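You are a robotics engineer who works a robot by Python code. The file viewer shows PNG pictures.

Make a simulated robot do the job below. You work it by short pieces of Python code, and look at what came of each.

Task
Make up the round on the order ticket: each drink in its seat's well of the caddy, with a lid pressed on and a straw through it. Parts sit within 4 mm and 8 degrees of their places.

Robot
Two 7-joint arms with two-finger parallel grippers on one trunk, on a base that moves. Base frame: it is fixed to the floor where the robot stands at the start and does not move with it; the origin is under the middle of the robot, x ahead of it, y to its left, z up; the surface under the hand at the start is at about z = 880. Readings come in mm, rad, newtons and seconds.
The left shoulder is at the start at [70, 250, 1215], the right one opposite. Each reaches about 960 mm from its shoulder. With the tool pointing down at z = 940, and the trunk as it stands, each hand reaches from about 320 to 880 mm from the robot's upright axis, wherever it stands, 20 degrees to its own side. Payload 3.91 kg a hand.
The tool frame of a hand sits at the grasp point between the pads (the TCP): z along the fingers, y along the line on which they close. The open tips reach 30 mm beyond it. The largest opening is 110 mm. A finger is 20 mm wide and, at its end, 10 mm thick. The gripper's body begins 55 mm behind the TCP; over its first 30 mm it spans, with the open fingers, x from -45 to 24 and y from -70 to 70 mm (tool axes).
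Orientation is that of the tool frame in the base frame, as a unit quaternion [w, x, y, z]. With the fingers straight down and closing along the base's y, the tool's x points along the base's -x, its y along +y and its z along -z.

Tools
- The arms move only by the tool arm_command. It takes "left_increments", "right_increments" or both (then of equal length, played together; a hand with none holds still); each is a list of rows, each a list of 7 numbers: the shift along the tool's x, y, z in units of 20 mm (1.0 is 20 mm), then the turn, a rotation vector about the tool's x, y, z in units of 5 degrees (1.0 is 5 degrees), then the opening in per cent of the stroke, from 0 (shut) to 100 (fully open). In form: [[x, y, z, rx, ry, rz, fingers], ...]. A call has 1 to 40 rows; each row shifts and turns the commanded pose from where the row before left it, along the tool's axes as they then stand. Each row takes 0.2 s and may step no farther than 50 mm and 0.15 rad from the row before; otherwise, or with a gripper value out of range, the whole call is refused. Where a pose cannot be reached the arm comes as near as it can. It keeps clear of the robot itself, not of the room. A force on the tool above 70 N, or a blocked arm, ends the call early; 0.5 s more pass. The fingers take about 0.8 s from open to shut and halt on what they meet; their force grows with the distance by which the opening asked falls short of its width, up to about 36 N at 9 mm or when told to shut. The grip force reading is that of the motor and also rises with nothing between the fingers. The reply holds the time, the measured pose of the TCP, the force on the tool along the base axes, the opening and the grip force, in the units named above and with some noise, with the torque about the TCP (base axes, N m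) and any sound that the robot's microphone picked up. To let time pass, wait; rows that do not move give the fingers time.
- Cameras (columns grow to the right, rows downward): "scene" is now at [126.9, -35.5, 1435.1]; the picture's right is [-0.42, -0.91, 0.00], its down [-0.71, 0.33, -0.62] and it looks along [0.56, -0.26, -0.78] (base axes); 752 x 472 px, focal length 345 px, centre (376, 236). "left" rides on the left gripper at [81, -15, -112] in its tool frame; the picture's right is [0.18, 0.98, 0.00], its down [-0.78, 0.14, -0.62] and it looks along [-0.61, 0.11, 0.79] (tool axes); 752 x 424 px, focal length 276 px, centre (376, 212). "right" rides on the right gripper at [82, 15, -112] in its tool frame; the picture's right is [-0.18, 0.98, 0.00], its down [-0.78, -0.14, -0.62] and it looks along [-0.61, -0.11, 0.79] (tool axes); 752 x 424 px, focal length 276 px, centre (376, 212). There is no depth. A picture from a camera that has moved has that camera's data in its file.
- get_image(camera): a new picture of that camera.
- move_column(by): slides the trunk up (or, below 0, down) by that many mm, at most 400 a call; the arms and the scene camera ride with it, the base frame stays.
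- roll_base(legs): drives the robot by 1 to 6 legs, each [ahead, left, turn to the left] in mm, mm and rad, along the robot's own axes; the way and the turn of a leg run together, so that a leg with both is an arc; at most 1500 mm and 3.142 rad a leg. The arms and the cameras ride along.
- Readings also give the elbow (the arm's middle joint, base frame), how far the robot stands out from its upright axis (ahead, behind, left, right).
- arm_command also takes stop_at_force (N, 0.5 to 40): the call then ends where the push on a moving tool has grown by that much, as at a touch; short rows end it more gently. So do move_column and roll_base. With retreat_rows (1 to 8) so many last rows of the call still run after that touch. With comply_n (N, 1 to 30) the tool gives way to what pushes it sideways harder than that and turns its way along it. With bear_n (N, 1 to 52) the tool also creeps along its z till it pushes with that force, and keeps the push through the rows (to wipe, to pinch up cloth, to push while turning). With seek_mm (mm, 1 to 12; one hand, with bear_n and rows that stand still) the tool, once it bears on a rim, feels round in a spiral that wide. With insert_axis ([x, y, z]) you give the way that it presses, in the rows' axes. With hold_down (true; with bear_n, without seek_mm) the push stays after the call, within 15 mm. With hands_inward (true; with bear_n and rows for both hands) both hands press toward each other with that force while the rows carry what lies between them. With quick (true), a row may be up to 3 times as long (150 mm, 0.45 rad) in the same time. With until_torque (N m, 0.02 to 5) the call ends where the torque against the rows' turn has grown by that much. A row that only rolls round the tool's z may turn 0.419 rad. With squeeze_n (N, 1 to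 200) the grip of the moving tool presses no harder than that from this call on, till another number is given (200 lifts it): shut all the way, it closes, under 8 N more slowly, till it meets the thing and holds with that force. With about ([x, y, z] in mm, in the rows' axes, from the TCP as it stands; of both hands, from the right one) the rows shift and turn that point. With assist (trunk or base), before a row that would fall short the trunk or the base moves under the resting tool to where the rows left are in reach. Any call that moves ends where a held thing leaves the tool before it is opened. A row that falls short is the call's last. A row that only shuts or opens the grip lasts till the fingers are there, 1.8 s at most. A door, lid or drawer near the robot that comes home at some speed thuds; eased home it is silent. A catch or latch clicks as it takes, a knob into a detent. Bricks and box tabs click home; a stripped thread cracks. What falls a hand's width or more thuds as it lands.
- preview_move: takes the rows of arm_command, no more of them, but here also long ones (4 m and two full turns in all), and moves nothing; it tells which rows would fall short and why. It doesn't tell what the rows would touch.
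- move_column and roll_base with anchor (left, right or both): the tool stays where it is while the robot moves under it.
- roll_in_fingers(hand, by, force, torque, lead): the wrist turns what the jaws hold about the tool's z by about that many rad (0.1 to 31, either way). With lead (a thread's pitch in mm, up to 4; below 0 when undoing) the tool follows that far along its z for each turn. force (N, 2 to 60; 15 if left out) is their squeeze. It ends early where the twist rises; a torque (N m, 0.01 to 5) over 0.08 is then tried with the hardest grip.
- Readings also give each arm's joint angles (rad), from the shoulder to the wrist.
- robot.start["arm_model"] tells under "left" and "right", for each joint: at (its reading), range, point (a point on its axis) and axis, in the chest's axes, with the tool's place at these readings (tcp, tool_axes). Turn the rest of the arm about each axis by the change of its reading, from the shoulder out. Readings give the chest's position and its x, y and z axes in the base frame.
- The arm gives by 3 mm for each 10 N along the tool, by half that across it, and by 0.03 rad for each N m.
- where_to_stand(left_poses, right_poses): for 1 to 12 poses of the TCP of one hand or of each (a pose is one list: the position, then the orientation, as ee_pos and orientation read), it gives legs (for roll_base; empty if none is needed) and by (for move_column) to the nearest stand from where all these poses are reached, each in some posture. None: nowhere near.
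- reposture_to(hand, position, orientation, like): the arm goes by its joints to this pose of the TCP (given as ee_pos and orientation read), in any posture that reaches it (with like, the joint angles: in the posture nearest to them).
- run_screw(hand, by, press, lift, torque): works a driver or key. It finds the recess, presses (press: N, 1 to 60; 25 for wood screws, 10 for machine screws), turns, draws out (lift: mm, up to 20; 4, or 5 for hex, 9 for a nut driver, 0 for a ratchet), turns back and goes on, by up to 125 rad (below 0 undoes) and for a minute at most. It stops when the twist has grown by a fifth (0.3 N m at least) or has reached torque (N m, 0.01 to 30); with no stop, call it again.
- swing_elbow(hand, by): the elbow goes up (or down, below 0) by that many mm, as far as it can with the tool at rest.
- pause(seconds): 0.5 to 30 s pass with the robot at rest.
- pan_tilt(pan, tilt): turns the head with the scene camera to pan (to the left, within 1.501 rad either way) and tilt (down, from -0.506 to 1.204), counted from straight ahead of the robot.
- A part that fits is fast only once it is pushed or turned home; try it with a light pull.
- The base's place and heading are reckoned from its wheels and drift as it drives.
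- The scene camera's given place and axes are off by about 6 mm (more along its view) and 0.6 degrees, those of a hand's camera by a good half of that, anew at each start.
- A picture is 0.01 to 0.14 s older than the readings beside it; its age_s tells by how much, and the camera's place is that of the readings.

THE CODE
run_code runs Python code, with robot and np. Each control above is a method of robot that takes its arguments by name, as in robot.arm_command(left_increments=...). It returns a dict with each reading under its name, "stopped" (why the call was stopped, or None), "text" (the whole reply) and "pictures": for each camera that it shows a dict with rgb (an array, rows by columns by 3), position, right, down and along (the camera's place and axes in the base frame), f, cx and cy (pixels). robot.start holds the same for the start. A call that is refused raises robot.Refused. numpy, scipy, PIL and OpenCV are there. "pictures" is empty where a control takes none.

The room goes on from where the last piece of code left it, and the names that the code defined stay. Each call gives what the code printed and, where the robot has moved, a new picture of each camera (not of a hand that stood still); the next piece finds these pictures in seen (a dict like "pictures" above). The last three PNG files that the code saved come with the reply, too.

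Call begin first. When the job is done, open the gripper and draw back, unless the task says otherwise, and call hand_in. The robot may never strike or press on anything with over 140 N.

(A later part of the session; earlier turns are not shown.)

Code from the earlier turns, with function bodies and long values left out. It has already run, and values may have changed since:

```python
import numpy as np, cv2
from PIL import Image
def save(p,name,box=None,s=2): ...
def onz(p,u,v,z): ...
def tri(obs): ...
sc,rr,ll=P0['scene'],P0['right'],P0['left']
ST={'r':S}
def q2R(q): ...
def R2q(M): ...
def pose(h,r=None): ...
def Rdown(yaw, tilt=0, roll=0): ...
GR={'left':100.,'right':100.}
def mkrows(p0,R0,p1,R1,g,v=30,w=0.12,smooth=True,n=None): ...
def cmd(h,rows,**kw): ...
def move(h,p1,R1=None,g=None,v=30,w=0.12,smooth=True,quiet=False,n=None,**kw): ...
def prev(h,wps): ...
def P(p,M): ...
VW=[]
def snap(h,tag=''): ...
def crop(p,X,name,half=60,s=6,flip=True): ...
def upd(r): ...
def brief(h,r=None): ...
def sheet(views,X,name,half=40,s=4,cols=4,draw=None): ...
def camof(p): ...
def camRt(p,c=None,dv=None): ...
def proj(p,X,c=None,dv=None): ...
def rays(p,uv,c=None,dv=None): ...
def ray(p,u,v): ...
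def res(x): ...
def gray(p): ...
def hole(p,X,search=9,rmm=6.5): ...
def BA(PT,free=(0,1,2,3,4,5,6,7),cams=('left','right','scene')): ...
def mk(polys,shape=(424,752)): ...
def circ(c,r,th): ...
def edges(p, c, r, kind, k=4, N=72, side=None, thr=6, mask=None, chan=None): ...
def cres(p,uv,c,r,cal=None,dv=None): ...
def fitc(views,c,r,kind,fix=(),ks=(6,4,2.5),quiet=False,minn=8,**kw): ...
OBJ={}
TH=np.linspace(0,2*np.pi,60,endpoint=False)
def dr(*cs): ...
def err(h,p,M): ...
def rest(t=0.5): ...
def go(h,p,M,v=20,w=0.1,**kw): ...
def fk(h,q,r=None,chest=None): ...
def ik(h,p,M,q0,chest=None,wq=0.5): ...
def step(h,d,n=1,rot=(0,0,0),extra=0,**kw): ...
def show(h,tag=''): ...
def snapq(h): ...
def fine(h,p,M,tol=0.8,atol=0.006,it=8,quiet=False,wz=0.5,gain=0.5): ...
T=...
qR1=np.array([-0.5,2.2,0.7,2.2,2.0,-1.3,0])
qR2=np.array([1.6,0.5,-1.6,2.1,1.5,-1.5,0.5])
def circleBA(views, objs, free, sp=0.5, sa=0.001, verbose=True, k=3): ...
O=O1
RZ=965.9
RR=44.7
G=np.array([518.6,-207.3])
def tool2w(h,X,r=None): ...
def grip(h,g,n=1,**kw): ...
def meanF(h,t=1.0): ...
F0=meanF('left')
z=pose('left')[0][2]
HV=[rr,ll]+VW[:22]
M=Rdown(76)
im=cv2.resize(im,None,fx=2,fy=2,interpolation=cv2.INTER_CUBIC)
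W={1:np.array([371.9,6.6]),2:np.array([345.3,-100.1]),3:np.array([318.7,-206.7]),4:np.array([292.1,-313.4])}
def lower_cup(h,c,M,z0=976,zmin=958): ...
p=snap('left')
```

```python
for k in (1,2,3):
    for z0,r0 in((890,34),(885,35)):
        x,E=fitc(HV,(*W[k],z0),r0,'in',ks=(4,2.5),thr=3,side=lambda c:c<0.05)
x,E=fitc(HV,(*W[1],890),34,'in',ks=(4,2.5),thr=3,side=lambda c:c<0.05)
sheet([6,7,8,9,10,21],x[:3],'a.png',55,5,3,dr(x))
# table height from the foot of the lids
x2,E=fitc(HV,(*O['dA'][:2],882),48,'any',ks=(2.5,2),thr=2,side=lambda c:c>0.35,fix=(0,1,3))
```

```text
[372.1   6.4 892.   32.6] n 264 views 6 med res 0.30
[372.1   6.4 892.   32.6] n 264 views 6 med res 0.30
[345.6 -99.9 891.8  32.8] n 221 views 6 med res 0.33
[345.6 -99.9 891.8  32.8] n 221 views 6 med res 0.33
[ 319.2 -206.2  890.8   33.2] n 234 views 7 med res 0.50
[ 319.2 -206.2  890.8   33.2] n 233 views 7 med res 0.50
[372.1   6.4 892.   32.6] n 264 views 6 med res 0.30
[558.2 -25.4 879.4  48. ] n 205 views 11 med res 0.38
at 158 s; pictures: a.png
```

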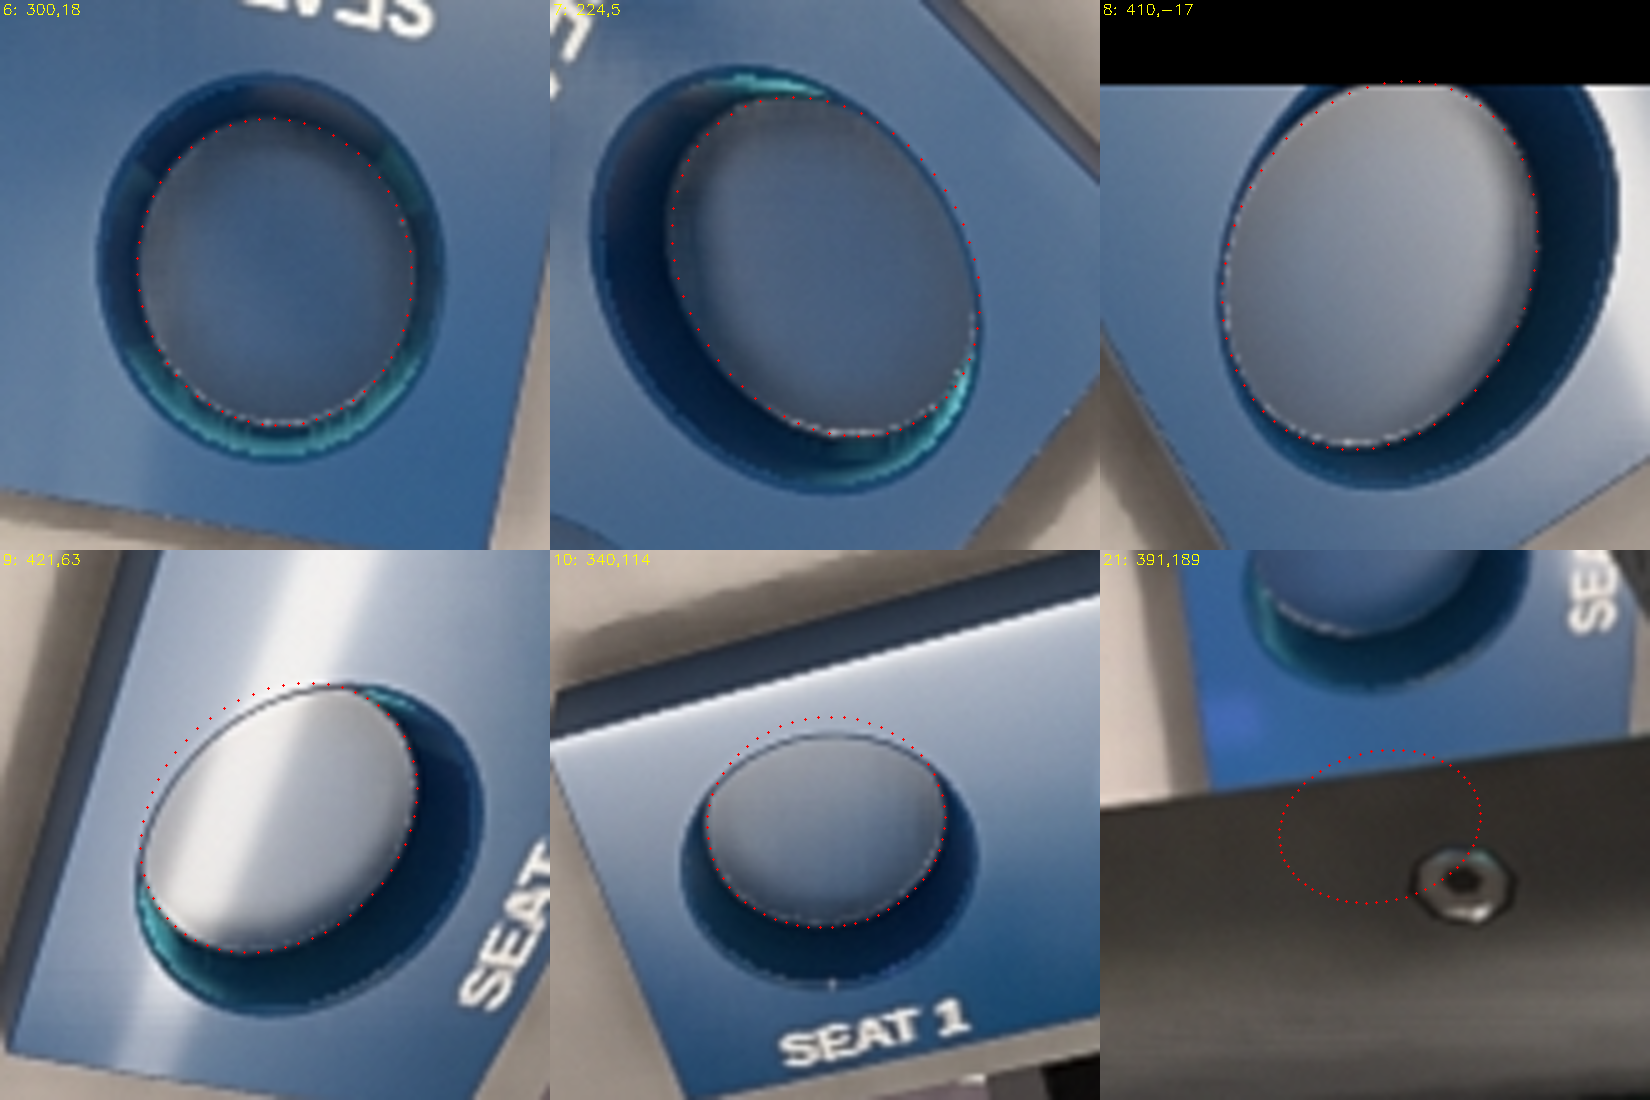

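```python
def release(h,c,M,zup=1050,g=100):
    o=ST['r'][h+'_opening']/1.1
    GR[h]=g
    cmd(h,[[0,0,0,0,0,0,float(min(g,o+4))]]*2+[[0,0,0,0,0,0,float(min(g,o+9))]]+[[0,0,0,0,0,0,float(g)]]*2);brief(h)
    p0=pose(h)[0]
    move(h,(p0[0],p0[1],p0[2]+45),M,v=8,quiet=True)
    move(h,(*c,zup),M,v=15)
release('left',W[1],M)
rest()
p=snap('left');x,E=fitc([p],(*W[1],975),RR,'ridge',fix=(3,),ks=(8,5,3,2.5));x,E=fitc([p],(*W[1],975.5),RR,'ridge',fix=(2,),ks=(8,5,3,2.5))
B=O['brown'][:2]
for yaw in (-14,0,20,76): prev('left',[((*B,1080),Rdown(yaw)),((*B,962),Rdown(yaw)),((*B,1080),Rdown(yaw)),((*W[2],1080),Rdown(76)),((*W[2],970),Rdown(76))])
```

```text
left t 159.7 p [371.7   7.4 969.3] z [-0.003  0.    -1.   ] yaw 75.9 F [-0.8 -0.6  0. ] T [ 0.02 -0.04 -0.04] open 109.7 gf 0.0 stopped None
    q [ 1.546  0.347 -1.735  2.19  -1.689  1.442  0.037] elb [452.5, 370.1, 1211.9] chest [3.4, -0.9, 1221.5] []
left t 163.1 p [ 374.5    7.6 1051.1] z [-0.005  0.009 -1.   ] yaw 76.0 F [-0.3  0.  -1. ] T [-0.02 -0.02  0.03] open 109.7 gf 0.0 stopped None
    q [ 1.682  0.351 -1.59   2.199 -1.475  1.531  0.03 ] elb [451.1, 367.9, 1259.0] chest [4.2, -0.9, 1214.7] []
view 32 left 
[373.3   6.5 973.4  44.7] n 72 views 1 med res 0.25
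[373.3   5.5 975.5  44.2] n 72 views 1 med res 0.25
every row is in reach
every row is in reach
every row is in reach
every row is in reach
at 164 s; pictures: scene, left
```

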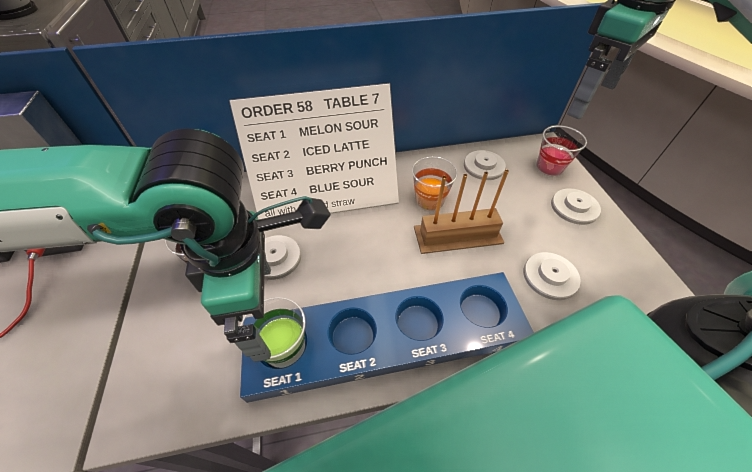

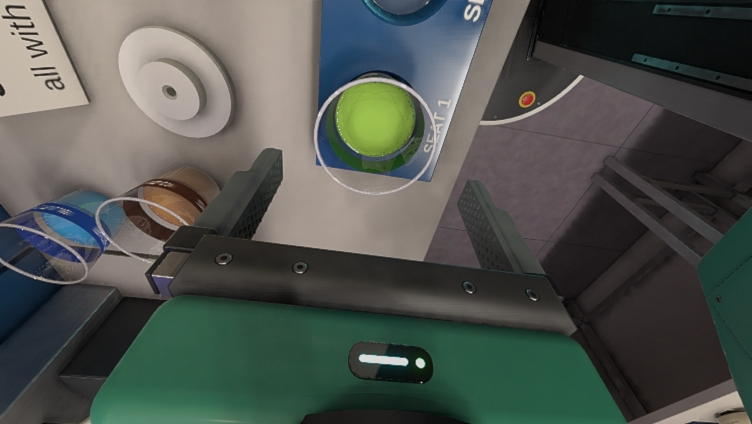

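```python
def approach_cup(h,c,M,rz=RZ,zhi=1075):
    c=np.array(c,float)
    move(h,(*c,zhi),M,v=22,w=0.1)
    rest();p=snap(h);x,E=fitc([p],(*c,rz),RR,'ridge',fix=(2,),ks=(8,5,3,2.5))
    assert len(E) and len(E[0][1])>50 and abs(x[3]-RR)<1.2 and np.linalg.norm(x[:2]-c)<4
    c=(c+x[:2])/2
    move(h,(*c,rz+42),M,v=10,quiet=True);fine(h,(*c,rz+42),M,tol=1.2,it=4)
    rest();p=snap(h);x,E=fitc([p],(*c,rz),RR,'ridge',fix=(2,),ks=(8,5,3,2.5))
    assert len(E) and len(E[0][1])>50 and abs(x[3]-RR)<1.2 and np.linalg.norm(x[:2]-c)<4
    c=(2*c+x[:2])/3
    r=move(h,(*c,rz-4),M,v=5,smooth=False,stop_at_force=4)
    assert not r['stopped']
    fine(h,(*c,rz-4),M,tol=1.0,it=5)
    return c
M=Rdown(0)
move('left',(*W[1],1085),Rdown(76),v=20,quiet=True)
B=approach_cup('left',B,M)
```

```text
left t 168.8 p [ 604.4   89.1 1076.3] z [ 0.004  0.    -1.   ] yaw -0.0 F [ 0.2 -0.4  0.1] T [ 0.   -0.02  0.  ] open 109.7 gf 0.0 stopped None
    q [ 1.634  0.489 -1.518  1.637 -1.515  1.642 -1.988] elb [432.7, 421.3, 1242.5] chest [4.7, -0.7, 1214.8] []
view 33 left 
[604.   90.1 965.9  44.6] n 72 views 1 med res 0.06
fine 2 err [-0.9  0.1 -1.2] [ 0.     0.002 -0.002]
view 34 left 
[605.1  89.8 965.9  44.4] n 72 views 1 med res 0.09
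left t 176.0 p [605.7  88.2 962.8] z [ 0.002  0.    -1.   ] yaw 0.1 F [ 0.1 -0.2  0. ] T [-0.01 -0.01  0.01] open 109.7 gf 0.1 stopped None
    q [ 1.497  0.482 -1.627  1.628 -1.644  1.482 -1.988] elb [433.0, 418.1, 1185.9] chest [3.9, -2.6, 1214.7] []
fine 1 err [-0.6  0.7 -0.3] [ 0.     0.002 -0.002]
at 177 s; pictures: scene, left
```

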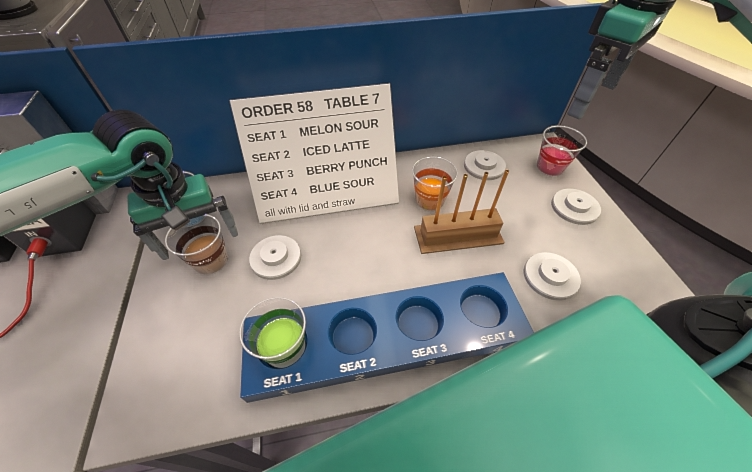

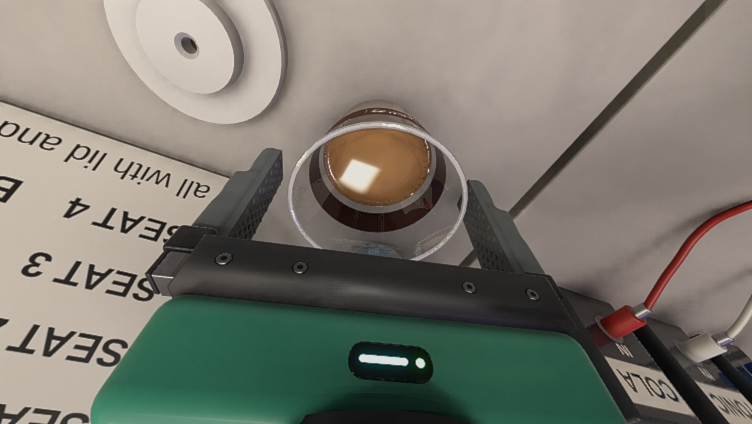

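```python
def lift_cup(h,c,M,zc=1080):
    grip(h,90,2)
    grip(h,0,3,squeeze_n=9)
    assert 80<ST['r'][h+'_opening']<93
    F0=meanF(h,0.6);z=pose(h)[0][2]
    move(h,(*c,z+16),M,v=4,quiet=True)
    F=meanF(h);print('weight',F-F0,ST['r'][h+'_opening'])
    p=snap(h);x,E=fitc([p],(*c,z+20),RR,'ridge',fix=(2,),ks=(8,5,3,2.5));print(pose(h)[0])
    assert F[2]-F0[2]<-0.7 and np.linalg.norm(x[:2]-c)<4
    move(h,(*c,zc),M,v=10)
lift_cup('left',B,M)
M=Rdown(76)
move('left',(*W[2],1080),M,v=14,w=0.07)
rest(1)
p=snap('left')
def overlay(p,cs,name='a.png',s=2):
    im=cv2.resize(p['rgb'].copy(),None,fx=s,fy=s,interpolation=cv2.INTER_CUBIC)
    for c in cs:
        for u,v in proj(p,circ(c[:3],c[3],TH)):
            if abs(u)<2000 and abs(v)<2000: cv2.circle(im,(int((u+.5)*s),int((v+.5)*s)),1,(255,0,0),-1)
    Image.fromarray(im).save(name)
overlay(p,[(*W[k],915,39) for k in (2,3)])
```

```text
left t 177.5 p [604.9  89.2 962.5] z [-0.004 -0.    -1.   ] yaw 0.1 F [ 0.5 -0.2  0.1] T [0.04 0.03 0.  ] open 100.9 gf 0.1 stopped None
    q [ 1.499  0.485 -1.627  1.63  -1.642  1.485 -1.99 ] elb [428.7, 416.6, 1187.0] chest [3.8, -2.6, 1214.7] []
left t 179.3 p [605.2  89.3 962.5] z [-0.002 -0.002 -1.   ] yaw 0.1 F [-0.2  1.   0. ] T [ 0.    0.03 -0.01] open 85.2 gf 4.7 stopped None
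    q [ 1.497  0.487 -1.625  1.63  -1.641  1.484 -1.993] elb [428.7, 416.6, 1187.0] chest [3.8, -2.6, 1214.7] []
weight [-0.23 -1.08 -1.06] 85.2
view 35 left 
[603.   91.4 982.5  43.6] n 41 views 1 med res 0.29
[604.8  91.3 977.3]
left t 185.9 p [ 603.1   89.3 1081.8] z [-0.002 -0.002 -1.   ] yaw -0.5 F [-0.4 -0.3 -2.1] T [ 0.03 -0.01  0.  ] open 85.2 gf 5.5 stopped None
    q [ 1.648  0.487 -1.522  1.635 -1.497  1.648 -1.997] elb [430.6, 418.2, 1244.1] chest [3.9, -2.6, 1214.7] []
left t 193.1 p [ 346.6  -99.7 1076.1] z [-0.001  0.002 -1.   ] yaw 75.9 F [-0.3  0.5 -1.3] T [0.02 0.04 0.  ] open 85.2 gf 5.9 stopped None
    q [ 1.719  0.054 -1.545  2.018 -1.426  1.539  0.147] elb [466.9, 252.2, 1278.8] chest [3.3, -3.4, 1218.2] []
view 36 left
at 194 s; pictures: scene, left, a.png
```

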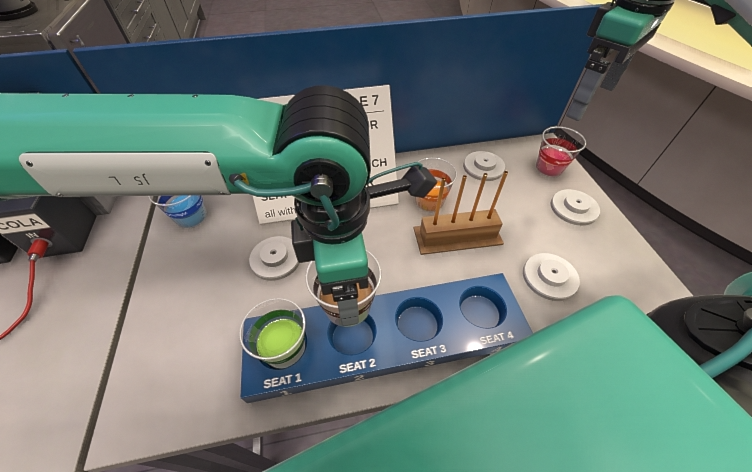

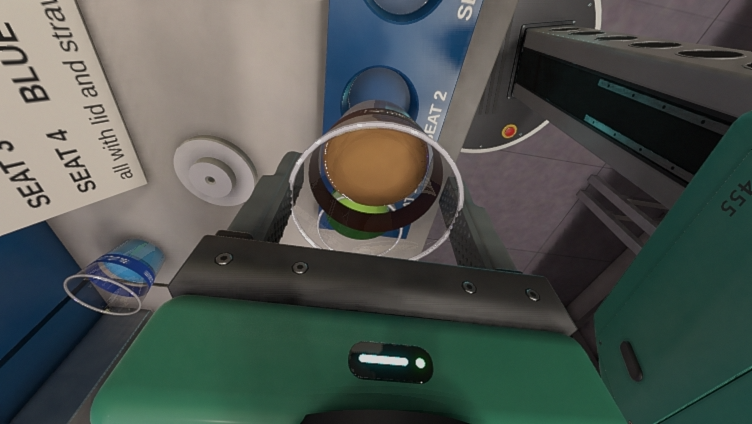

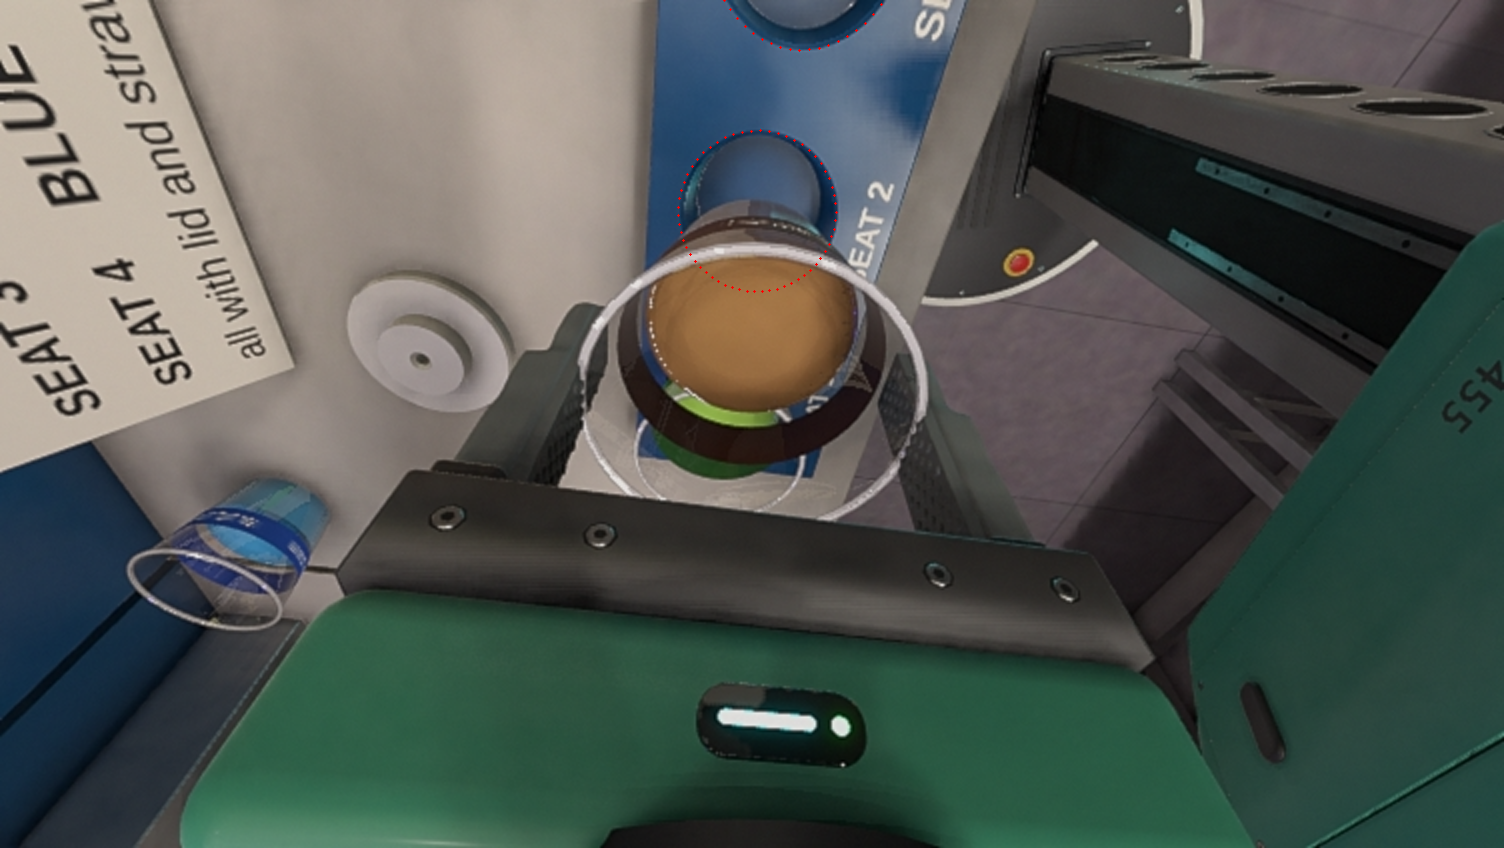

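```python
def lower_cup(h,c,M,z0=980,zmin=964):
    r=move(h,(*c,1008),M,v=8,quiet=True);fine(h,(*c,1008),M,tol=1.2,it=4)
    r=move(h,(*c,z0),M,v=4,smooth=False,stop_at_force=3)
    if r['stopped']: return r
    fine(h,(*c,z0),M,tol=1.0,it=4)
    F0=meanF(h,0.6);print('F0',F0)
    while pose(h)[0][2]>zmin:
        e,_=err(h,(*c,0),M)
        r=step(h,(0.3*e[0],0.3*e[1],-2));F=meanF(h,0.6)
        print(pose(h)[0],F)
        if F[2]-F0[2]>1.8: break
lower_cup('left',W[2]+[0.4,1.2],M)
```

```text
fine 4 err [-0.3  0.4 -0.6] [ 0.003 -0.     0.007]
left t 200.9 p [344.1 -99.6 979.1] z [ 0.001  0.006 -1.   ] yaw 76.0 F [-0.3  0.8 -1.6] T [-0.05  0.04  0.01] open 85.2 gf 5.9 stopped None
    q [ 1.587  0.04  -1.714  2.023 -1.62   1.438  0.171] elb [469.4, 241.2, 1218.2] chest [3.3, -3.3, 1218.2] []
fine 4 err [ 0.2 -0.5  1.2] [-0.003  0.003 -0.001]
F0 [ 0.35  0.32 -1.1 ]
[346.3 -98.6 978. ] [-0.55  0.02 -1.14]
[345.1 -98.4 977.1] [-0.06 -0.03 -0.8 ]
[345.2 -98.4 973.1] [ 0.12 -0.08 -1.66]
[346.4 -98.9 971.5] [-0.19  0.01 -1.13]
[344.5 -98.2 971.1] [-0.02  0.   -0.78]
[345.2 -98.5 969.9] [-1.92  1.25  6.33]
at 210 s; pictures: scene, left
```

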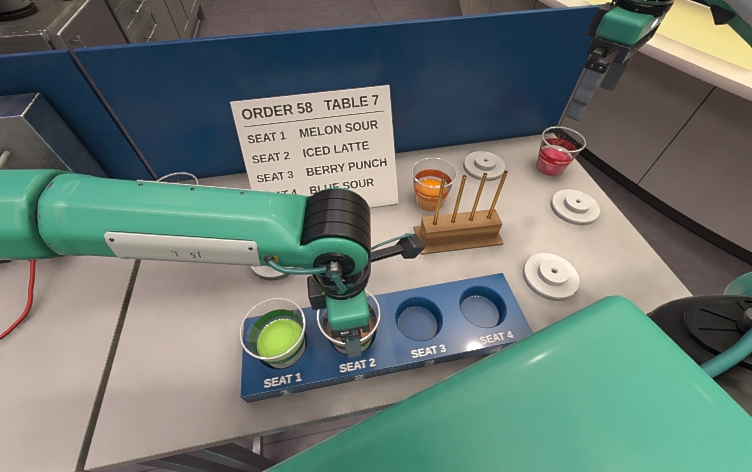

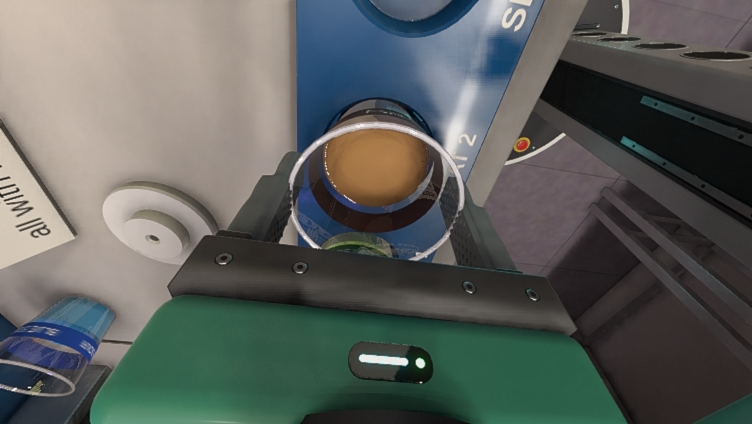

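```python
release('left',W[2],M,1080)
rest()
p=snap('left')
for k in (1,2): x,E=fitc([p],(*W[k],974),RR,'ridge',fix=(3,),ks=(8,5,3,2.5))
wps=[((560,90,1100),Rdown(10,10)),((660,100,1030),Rdown(10,30))]
prev('left',wps)
move('left',*wps[0],v=20);move('left',*wps[1],v=10,w=0.05);rest()
p=snap('left');crop(p,(743,111,930),'a.png',60,7)
x,E=fitc([p],O['blue'][:3],RR,'ridge',fix=(2,3),ks=(8,5,3,2.5))
```

```text
left t 211.9 p [346.9 -98.8 970. ] z [ 0.001  0.006 -1.   ] yaw 76.0 F [ 0.1 -0.1 -0.3] T [ 0.02 -0.01  0.01] open 109.9 gf 0.1 stopped None
    q [ 1.574  0.04  -1.728  2.018 -1.639  1.431  0.168] elb [469.4, 245.5, 1218.2] chest [3.5, -2.5, 1218.1] []
left t 215.9 p [ 345.   -99.3 1079.9] z [ 0.005 -0.006 -1.   ] yaw 76.0 F [ 1.1  0.1 -0.9] T [0.03 0.   0.  ] open 109.9 gf 0.0 stopped None
    q [ 1.716  0.058 -1.532  2.026 -1.429  1.545  0.154] elb [466.1, 251.7, 1277.0] chest [3.5, -2.4, 1218.1] []
view 37 left 
[373.7   7.4 974.3  44.7] n 50 views 1 med res 0.07
[346.5 -98.  973.2  44.7] n 72 views 1 med res 0.19
every row is in reach
left t 221.2 p [ 560.7   90.3 1100.3] z [ 0.165  0.034 -0.986] yaw 9.9 F [0.1 0.6 0.4] T [ 0.02  0.02 -0.01] open 109.9 gf 0.1 stopped None
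    q [ 1.714  0.546 -1.557  1.873 -1.602  1.607 -1.644] elb [418.5, 439.7, 1270.0] chest [4.1, -2.1, 1218.3] []
left t 225.2 p [ 661.5  101.2 1030.2] z [ 0.495  0.086 -0.865] yaw 10.0 F [-0.3 -1.  -1. ] T [ 0.02  0.02 -0.02] open 109.9 gf 0.0 stopped None
    q [ 1.627  0.51  -1.698  1.766 -2.073  1.403 -1.639] elb [428.3, 426.4, 1236.9] chest [4.3, -2.3, 1218.3] []
view 38 left 
[741.4 111.6 965.9  44.7] n 72 views 1 med res 0.05
at 226 s; pictures: scene, left, a.png
```

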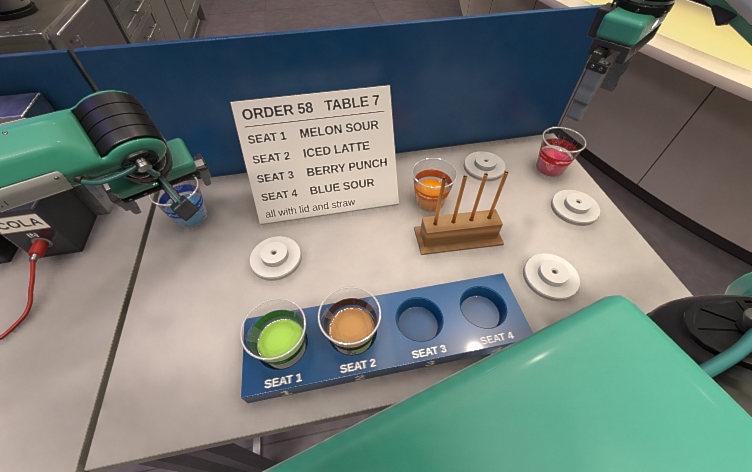

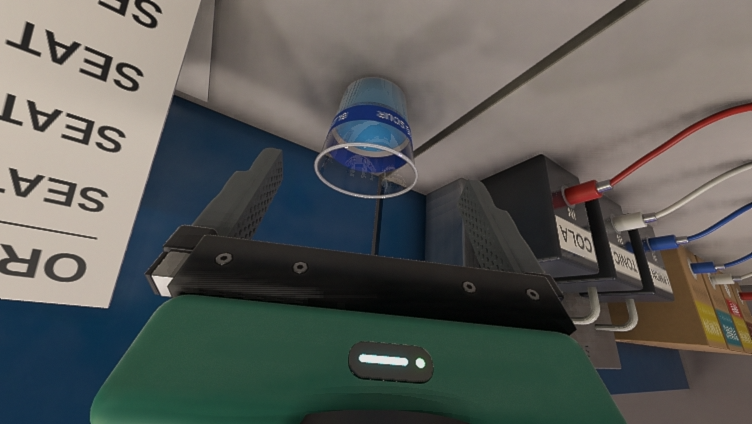

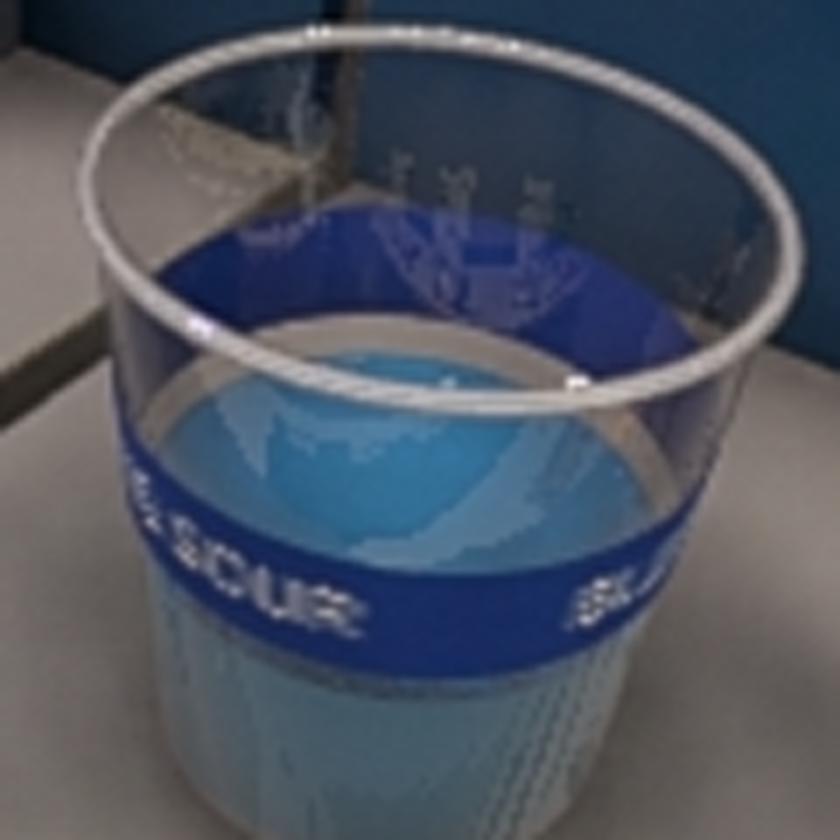

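```python
M=Rdown(-10)
BL=np.array([742.8,111.3]);RL=np.array([505.,-150.])
prev('left',[((680,105,1080),Rdown(0,10)),((*BL,1075),M),((*BL,962),M),((*BL,1020),M),((600,90,1020),M),((*RL,1020),M),((*RL,962),M)])
move('left',(680,105,1080),Rdown(0,10),v=12,w=0.06,quiet=True)
BL=approach_cup('left',BL,M)
```

```text
every row is in reach
left t 229.5 p [ 740.6  110.1 1075.8] z [-0.008  0.001 -1.   ] yaw -10.0 F [-0.6 -0.4 -0.2] T [0.01 0.01 0.02] open 109.9 gf 0.0 stopped None
    q [ 1.648  0.307 -1.571  1.065 -1.515  1.628 -2.555] elb [456.5, 356.2, 1251.0] chest [4.8, -2.6, 1218.3] []
view 39 left 
[743.5 111.1 965.9  44.9] n 72 views 1 med res 0.05
fine 4 err [0.4 1.  0.1] [-0.002 -0.002 -0.004]
view 40 left 
[744.2 112.  965.9  45. ] n 72 views 1 med res 0.09
left t 237.5 p [744.3 110.9 960.3] z [ 0.003 -0.006 -1.   ] yaw -9.8 F [0.2 1.  0.2] T [-0.01 -0.01  0.04] open 109.9 gf 0.0 stopped None
    q [ 1.497  0.305 -1.618  1.056 -1.595  1.464 -2.559] elb [457.2, 350.3, 1187.1] chest [4.7, -2.4, 1218.3] []
fine 5 err [-0.3 -0.8  0.3] [ 0.004 -0.004  0.004]
at 240 s; pictures: scene, left
```

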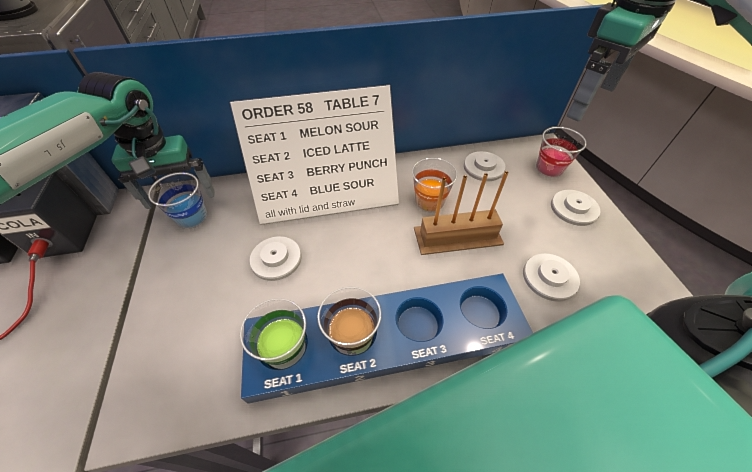

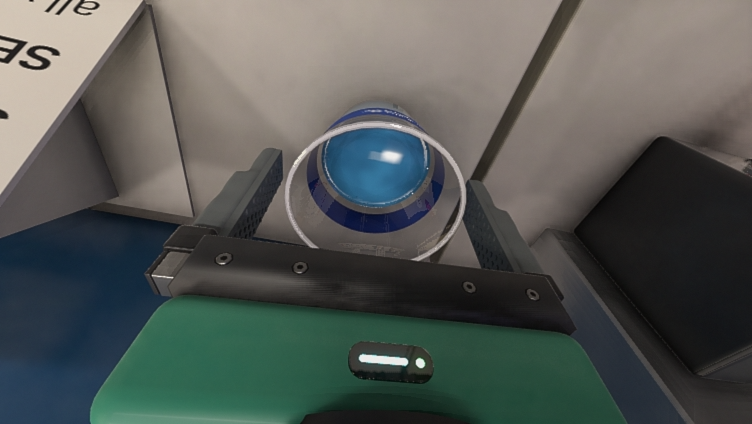

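```python
lift_cup('left',BL,M,1030)
move('left',(570,85,1030),M,v=14,quiet=True)
move('left',(*RL,1030),M,v=14)
lower_cup('left',RL,M,z0=970,zmin=954)
```

```text
left t 240.8 p [744.2 110.3 961.1] z [-0.002 -0.004 -1.   ] yaw -10.2 F [-0.1  1.  -0.1] T [-0.03 -0.02  0.01] open 101.3 gf 0.1 stopped None
    q [ 1.499  0.302 -1.62   1.051 -1.593  1.471 -2.571] elb [455.6, 349.7, 1189.9] chest [4.7, -2.5, 1218.3] []
left t 242.6 p [743.7 110.8 961.2] z [-0.    -0.002 -1.   ] yaw -10.3 F [ 0.8  0.4 -0.5] T [ 0.03 -0.01  0.01] open 85.1 gf 5.9 stopped None
    q [ 1.499  0.305 -1.62   1.056 -1.595  1.471 -2.567] elb [456.9, 351.1, 1190.6] chest [4.7, -2.5, 1218.3] []
weight [-0.2   0.38 -1.1 ] 85.1
view 41 left 
[743.1 110.9 981.8  44.5] n 37 views 1 med res 0.33
[743.6 111.7 978. ]
left t 248.1 p [ 743.9  110.3 1029.8] z [ 0.  0. -1.] yaw -9.8 F [ 0.1 -0.4 -1.4] T [ 0.01 -0.02  0.  ] open 85.1 gf 6.0 stopped None
    q [ 1.585  0.309 -1.587  1.065 -1.555  1.564 -2.557] elb [452.6, 353.6, 1221.3] chest [4.9, -2.4, 1218.3] []
left t 257.8 p [ 505.6 -150.7 1031.5] z [ 0.     0.002 -1.   ] yaw -10.2 F [ 0.9 -0.2 -2. ] T [-0.02  0.03 -0.01] open 85.1 gf 5.7 stopped None
    q [ 1.606 -0.019 -1.597  1.518 -1.539  1.545 -1.784] elb [466.8, 223.1, 1233.3] chest [5.2, -3.5, 1218.1] []
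fine 4 err [-0.5  0.8 -0.8] [ 0.004 -0.     0.004]
left t 263.5 p [ 502.4 -149.2  969.5] z [-0.002  0.002 -1.   ] yaw -10.0 F [ 0.6  0.  -1.1] T [ 0.01 -0.01 -0.01] open 85.1 gf 5.8 stopped None
    q [ 1.527 -0.023 -1.667  1.517 -1.613  1.471 -1.772] elb [467.4, 219.8, 1200.2] chest [5.2, -3.4, 1218.1] []
fine 1 err [-0.5 -0.2 -0.2] [-0.002 -0.002 -0.002]
F0 [-0.12 -0.42 -1.05]
[ 504.9 -150.   968.1] [-0.48  0.08 -1.32]
[ 504.9 -151.   966.2] [ 0.3  -0.02 -1.51]
[ 504.8 -149.3  963.8] [ 0.05  0.51 -1.05]
[ 503.8 -148.5  961.6] [ 0.03 -0.13 -1.02]
[ 504.  -149.   961.1] [-0.23  0.37  1.28]
at 270 s; pictures: scene, left
```

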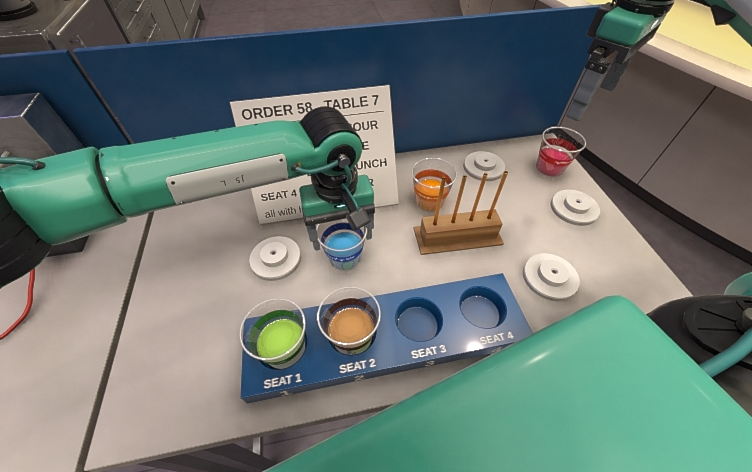

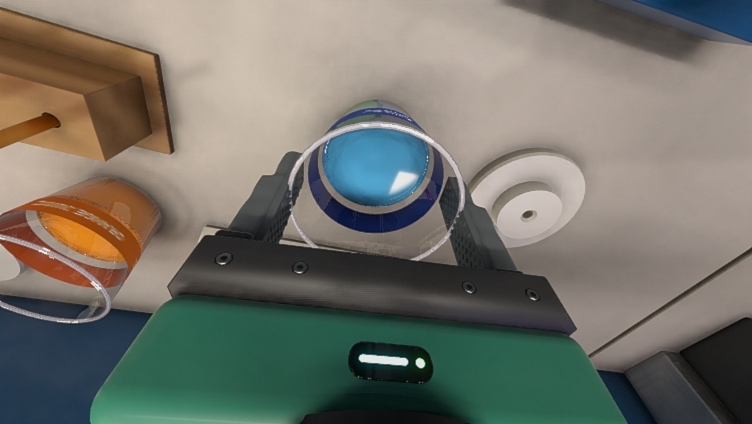

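```python
RL=pose('left')[0][:2]
release('left',RL,M,1085);rest()
p=snap('left');x,E=fitc([p],(*RL,RZ),RR,'ridge',fix=(2,),ks=(8,5,3,2.5));RL=x[:2]
move('left',(520,200,1130),Rdown(10),v=25)
T['relay']=(*RL,962);T['w4c']=(*W[4],1080);T['w3c']=(*W[3],1080)
for H in (180,270):
  print('H',H)
  for n in ('red','relay','lA','lB','lC','lD','s1','s4','w1','w1hi','w2','w2hi','w3','w3c','w3hi','w4','w4c','w4hi'):
    s=n+': '
    for h,q0,tag in(('right',qR1,'R1'),('right',qR2,'R2')):
        q,e,mg=ik(h,np.array(T[n],float),Rdown(76),q0,chest=np.array([4,-2,1215.+H]),wq=0.3)
        s+=f'| {tag} e{e:.0f} m{mg:.2f} {np.round(q,1)} '
    print(s)
```

```text
left t 272.0 p [ 505.7 -151.   960. ] z [-0.004  0.004 -1.   ] yaw -10.0 F [-0.1  0.8 -0.5] T [0.01 0.04 0.  ] open 110.1 gf 0.0 stopped None
    q [ 1.515 -0.028 -1.677  1.499 -1.62   1.464 -1.782] elb [470.1, 218.8, 1197.5] chest [5.1, -3.4, 1218.1] []
left t 276.2 p [ 503.9 -148.  1086.2] z [ 0.001 -0.006 -1.   ] yaw -10.0 F [-0.1  0.3  1.5] T [-0.04 -0.01  0.01] open 110.1 gf 0.1 stopped None
    q [ 1.672 -0.014 -1.531  1.52  -1.475  1.604 -1.777] elb [466.6, 224.5, 1259.0] chest [5.0, -3.4, 1218.1] []
view 42 left 
[ 505.8 -150.2  965.9   44.5] n 72 views 1 med res 0.13
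left t 281.4 p [ 520.1  201.5 1129.4] z [ 0.001 -0.006 -1.   ] yaw 9.9 F [-0.1  0.2  0.4] T [-0.05  0.01 -0.02] open 110.1 gf 0.0 stopped None
    q [ 1.716  0.827 -1.475  1.97  -1.401  1.71  -1.806] elb [353.0, 533.0, 1263.0] chest [4.5, -1.1, 1219.6] []
H 180
red: | R1 e0 m0.69 [ 0.6  1.1 -0.7  1.   1.3 -1.3 -1.5] | R2 e0 m0.85 [ 0.9  1.2 -1.3  1.   1.6 -1.2 -1.5] 
relay: | R1 e109 m0.00 [-1.2  2.6  0.5  2.1  1.5 -0.5  0. ] | R2 e0 m0.69 [ 1.1  0.7 -1.7  1.8  1.1 -1.3 -0.1] 
lA: | R1 e218 m0.00 [-1.2  2.6  0.6  2.   1.5 -0.4  0. ] | R2 e0 m0.70 [ 1.1  0.3 -1.7  1.4  1.2 -1.3 -0.1] 
lB: | R1 e85 m0.00 [-1.2  2.4  0.   1.5  2.5 -0.3 -1.4] | R2 e0 m0.86 [ 1.   1.  -1.4  1.1  1.4 -1.2 -1.2] 
lC: | R1 e0 m0.89 [-0.1  1.3 -0.4  1.5  1.3 -1.1 -1.3] | R2 e0 m1.04 [ 0.7  1.4 -1.4  1.5  1.5 -0.9 -1.3] 
lD: | R1 e0 m0.44 [-0.3  1.5 -0.6  2.1  1.  -0.9 -0.6] | R2 e0 m0.44 [ 0.6  1.5 -1.5  2.1  1.  -0.8 -0.6] 
s1: | R1 e0 m0.05 [-1.1  2.4  0.4  2.   1.5 -0.7 -0.2] | R2 e0 m0.46 [ 1.2  1.1 -1.6  2.   1.3 -1.3 -0.4] 
s4: | R1 e0 m0.23 [-0.9  2.1  0.2  2.   1.5 -0.7 -0.5] | R2 e0 m0.48 [ 1.1  1.4 -1.5  2.   1.3 -1.3 -0.6] 
w1: | R1 e193 m0.00 [-1.2  2.6  0.6  2.3  1.3 -0.5  0.4] | R2 e0 m0.56 [ 1.1  0.3 -1.8  2.   1.  -1.4  0.4] 
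w1hi: | R1 e106 m0.00 [-1.2  2.6  1.   2.4  1.6 -0.8  0.4] | R2 e0 m0.37 [ 1.6  0.3 -1.8  2.1  1.5 -1.4  0.5] 
w2: | R1 e127 m0.00 [-1.2  2.6  0.5  2.4  1.1 -0.5  0.5] | R2 e0 m0.34 [ 1.1  0.6 -1.8  2.2  0.9 -1.4  0.3] 
w2hi: | R1 e32 m0.00 [-1.2  2.6  0.9  2.4  1.5 -0.9  0.4] | R2 e0 m0.13 [ 1.6  0.6 -1.8  2.4  1.4 -1.4  0.5] 
w3: | R1 e71 m0.00 [-1.2  2.6  0.3  2.4  0.9 -0.5  0.6] | R2 e0 m0.21 [ 0.9  0.9 -1.7  2.3  0.8 -1.4  0.1] 
w3c: | R1 e0 m0.00 [-1.2  2.5  0.6  2.5  1.2 -0.9  0.5] | R2 e0 m0.01 [ 1.3  1.  -1.8  2.5  1.1 -1.5  0.2] 
w3hi: | R1 e10 m0.00 [-1.1  2.4  0.7  2.5  1.4 -1.   0.3] | R2 e10 m0.00 [ 1.3  1.  -1.6  2.5  1.3 -1.6  0.2] 
w4: | R1 e30 m0.00 [-1.2  2.6  0.   2.4  0.5 -0.4  0.8] | R2 e0 m0.16 [ 0.7  1.3 -1.5  2.3  0.8 -1.2 -0.1] 
w4c: | R1 e11 m0.00 [-0.8  2.6 -0.   2.5  0.9 -0.4  0.5] | R2 e11 m0.00 [ 1.3  1.4 -1.9  2.5  1.2 -1.3 -0.1] 
w4hi: | R1 e25 m0.00 [-0.7  2.1  0.2  2.5  1.5 -0.9 -0.1] | R2 e25 m0.00 [ 1.5  1.4 -1.9  2.5  1.4 -1.4 -0.2] 
H 270
red: | R1 e0 m0.73 [ 0.6  0.9 -0.7  0.8  1.2 -1.2 -1.7] | R2 e0 m0.73 [ 0.8  1.  -1.2  0.8  1.5 -1.1 -1.6] 
relay: | R1 e179 m0.00 [-1.2  2.6  0.4  2.1  1.4 -0.3  0.1] | R2 e0 m0.77 [ 0.9  0.6 -1.6  1.6  1.  -1.2 -0.2] 
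lA: | R1 e283 m0.00 [-1.2  2.6  0.5  2.   1.4 -0.3  0.1] | R2 e0 m0.64 [ 0.9  0.2 -1.6  1.2  1.  -1.2 -0.2] 
lB: | R1 e161 m0.00 [-1.2  2.4  0.   1.6  2.3 -0.2 -1.3] | R2 e0 m0.80 [ 0.9  0.8 -1.3  0.8  1.4 -1.  -1.3] 
lC: | R1 e0 m0.94 [ 0.   1.1 -0.5  1.3  1.2 -1.1 -1.4] | R2 e0 m1.21 [ 0.6  1.3 -1.4  1.3  1.5 -0.8 -1.3] 
lD: | R1 e0 m0.65 [-0.2  1.3 -0.6  1.9  0.9 -0.9 -0.7] | R2 e0 m0.65 [ 0.5  1.4 -1.5  1.9  0.9 -0.7 -0.5] 
s1: | R1 e37 m0.00 [-1.2  2.6  0.2  2.   1.5 -0.3 -0.1] | R2 e0 m0.60 [ 1.   1.1 -1.5  1.9  1.1 -1.2 -0.4] 
s4: | R1 e8 m0.00 [-1.2  2.5  0.   1.9  1.5 -0.2 -0.3] | R2 e0 m0.61 [ 0.9  1.3 -1.5  1.9  1.2 -1.1 -0.6] 
w1: | R1 e255 m0.00 [-1.2  2.6  0.5  2.3  1.1 -0.3  0.4] | R2 e0 m0.64 [ 0.9  0.3 -1.8  1.8  0.8 -1.4  0.3] 
w1hi: | R1 e148 m0.00 [-1.2  2.6  0.8  2.4  1.4 -0.6  0.4] | R2 e0 m0.45 [ 1.3  0.3 -1.8  2.1  1.2 -1.4  0.5] 
w2: | R1 e194 m0.00 [-1.2  2.6  0.3  2.3  1.  -0.3  0.5] | R2 e0 m0.53 [ 0.8  0.6 -1.7  2.   0.7 -1.4  0.2] 
w2hi: | R1 e77 m0.00 [-1.2  2.6  0.6  2.4  1.3 -0.7  0.5] | R2 e0 m0.22 [ 1.3  0.6 -1.8  2.3  1.1 -1.4  0.4] 
w3: | R1 e145 m0.00 [-1.2  2.6  0.1  2.3  0.8 -0.3  0.6] | R2 e0 m0.41 [ 0.7  0.9 -1.6  2.1  0.7 -1.3  0. ] 
w3c: | R1 e51 m0.00 [-1.2  2.6  0.3  2.4  0.9 -0.5  0.6] | R2 e0 m0.16 [ 1.   1.  -1.7  2.4  0.9 -1.4  0.2] 
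w3hi: | R1 e16 m0.00 [-1.2  2.6  0.4  2.5  1.  -0.7  0.6] | R2 e0 m0.07 [ 1.1  1.  -1.7  2.4  1.  -1.4  0.2] 
w4: | R1 e107 m0.00 [-1.2  2.2  0.   2.3  0.7 -0.4  0.3] | R2 e0 m0.37 [ 0.5  1.2 -1.5  2.1  0.7 -1.1 -0.1] 
w4c: | R1 e8 m0.00 [-1.2  2.6  0.   2.4  0.5 -0.5  0.8] | R2 e0 m0.11 [ 0.8  1.3 -1.5  2.4  0.9 -1.3 -0.1] 
w4hi: | R1 e0 m0.02 [-1.   2.2  0.2  2.5  0.9 -0.8  0.3] | R2 e0 m0.02 [ 0.9  1.4 -1.5  2.5  1.  -1.3 -0.1]
at 281 s; pictures: scene, left
```

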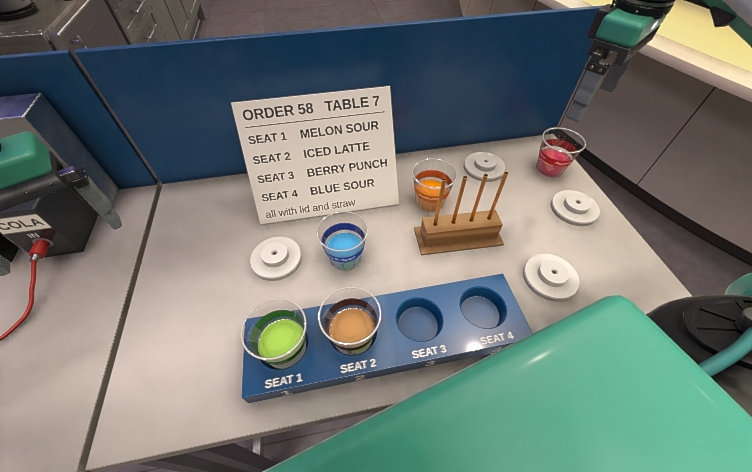

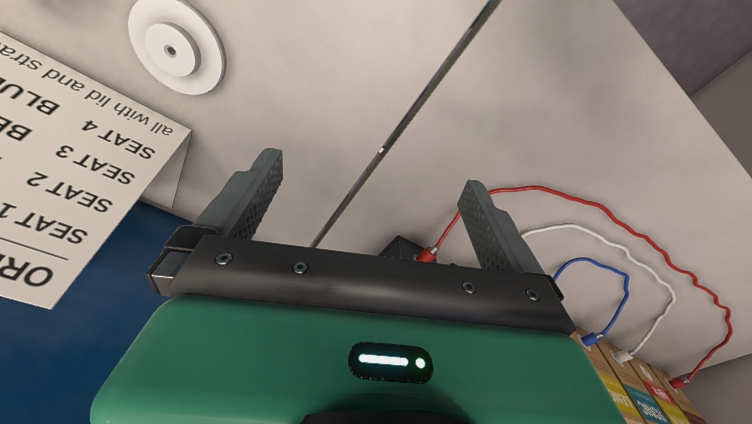

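```python
r=upd(robot.move_column(by=260));brief('left');brief('right');print(r['trunk travel left (down, up)'],r['robot x, y, heading'])
r=upd(robot.pan_tilt(pan=-0.435,tilt=1.02))
RD_=O['red'][:2]
prev('right',[((430,-580,1200),Rdown(-30,0)),((470,-640,1080),Rdown(-40,20)),((480,-648,1025),Rdown(-40,32))])
```

```text
left t 285.2 p [ 519.4  202.2 1387.2] z [ 0.001 -0.006 -1.   ] yaw 9.9 F [0.7 0.2 0.5] T [ 0.   -0.02 -0.04] open 110.1 gf 0.1 stopped None
    q [ 1.731  0.829 -1.485  1.972 -1.391  1.707 -1.806] elb [349.6, 532.4, 1524.3] chest [3.8, -1.5, 1475.4] []
right t 285.2 p [ 441.1 -559.5 1429.7] z [-0.002  0.002 -1.   ] yaw 19.9 F [ 0.  -0.2  0.4] T [ 0.03 -0.02 -0.04] open 110.1 gf 0.0 stopped None
    q [ 0.97   1.504 -0.546  1.834  1.651 -1.988 -0.021] elb [110.3, -648.4, 1466.1] chest [3.8, -1.5, 1475.4] []
[-913.0, 27.0] [-1.9, -1.9, 0.003]
every row is in reach
at 286 s; pictures: scene, right, left
```

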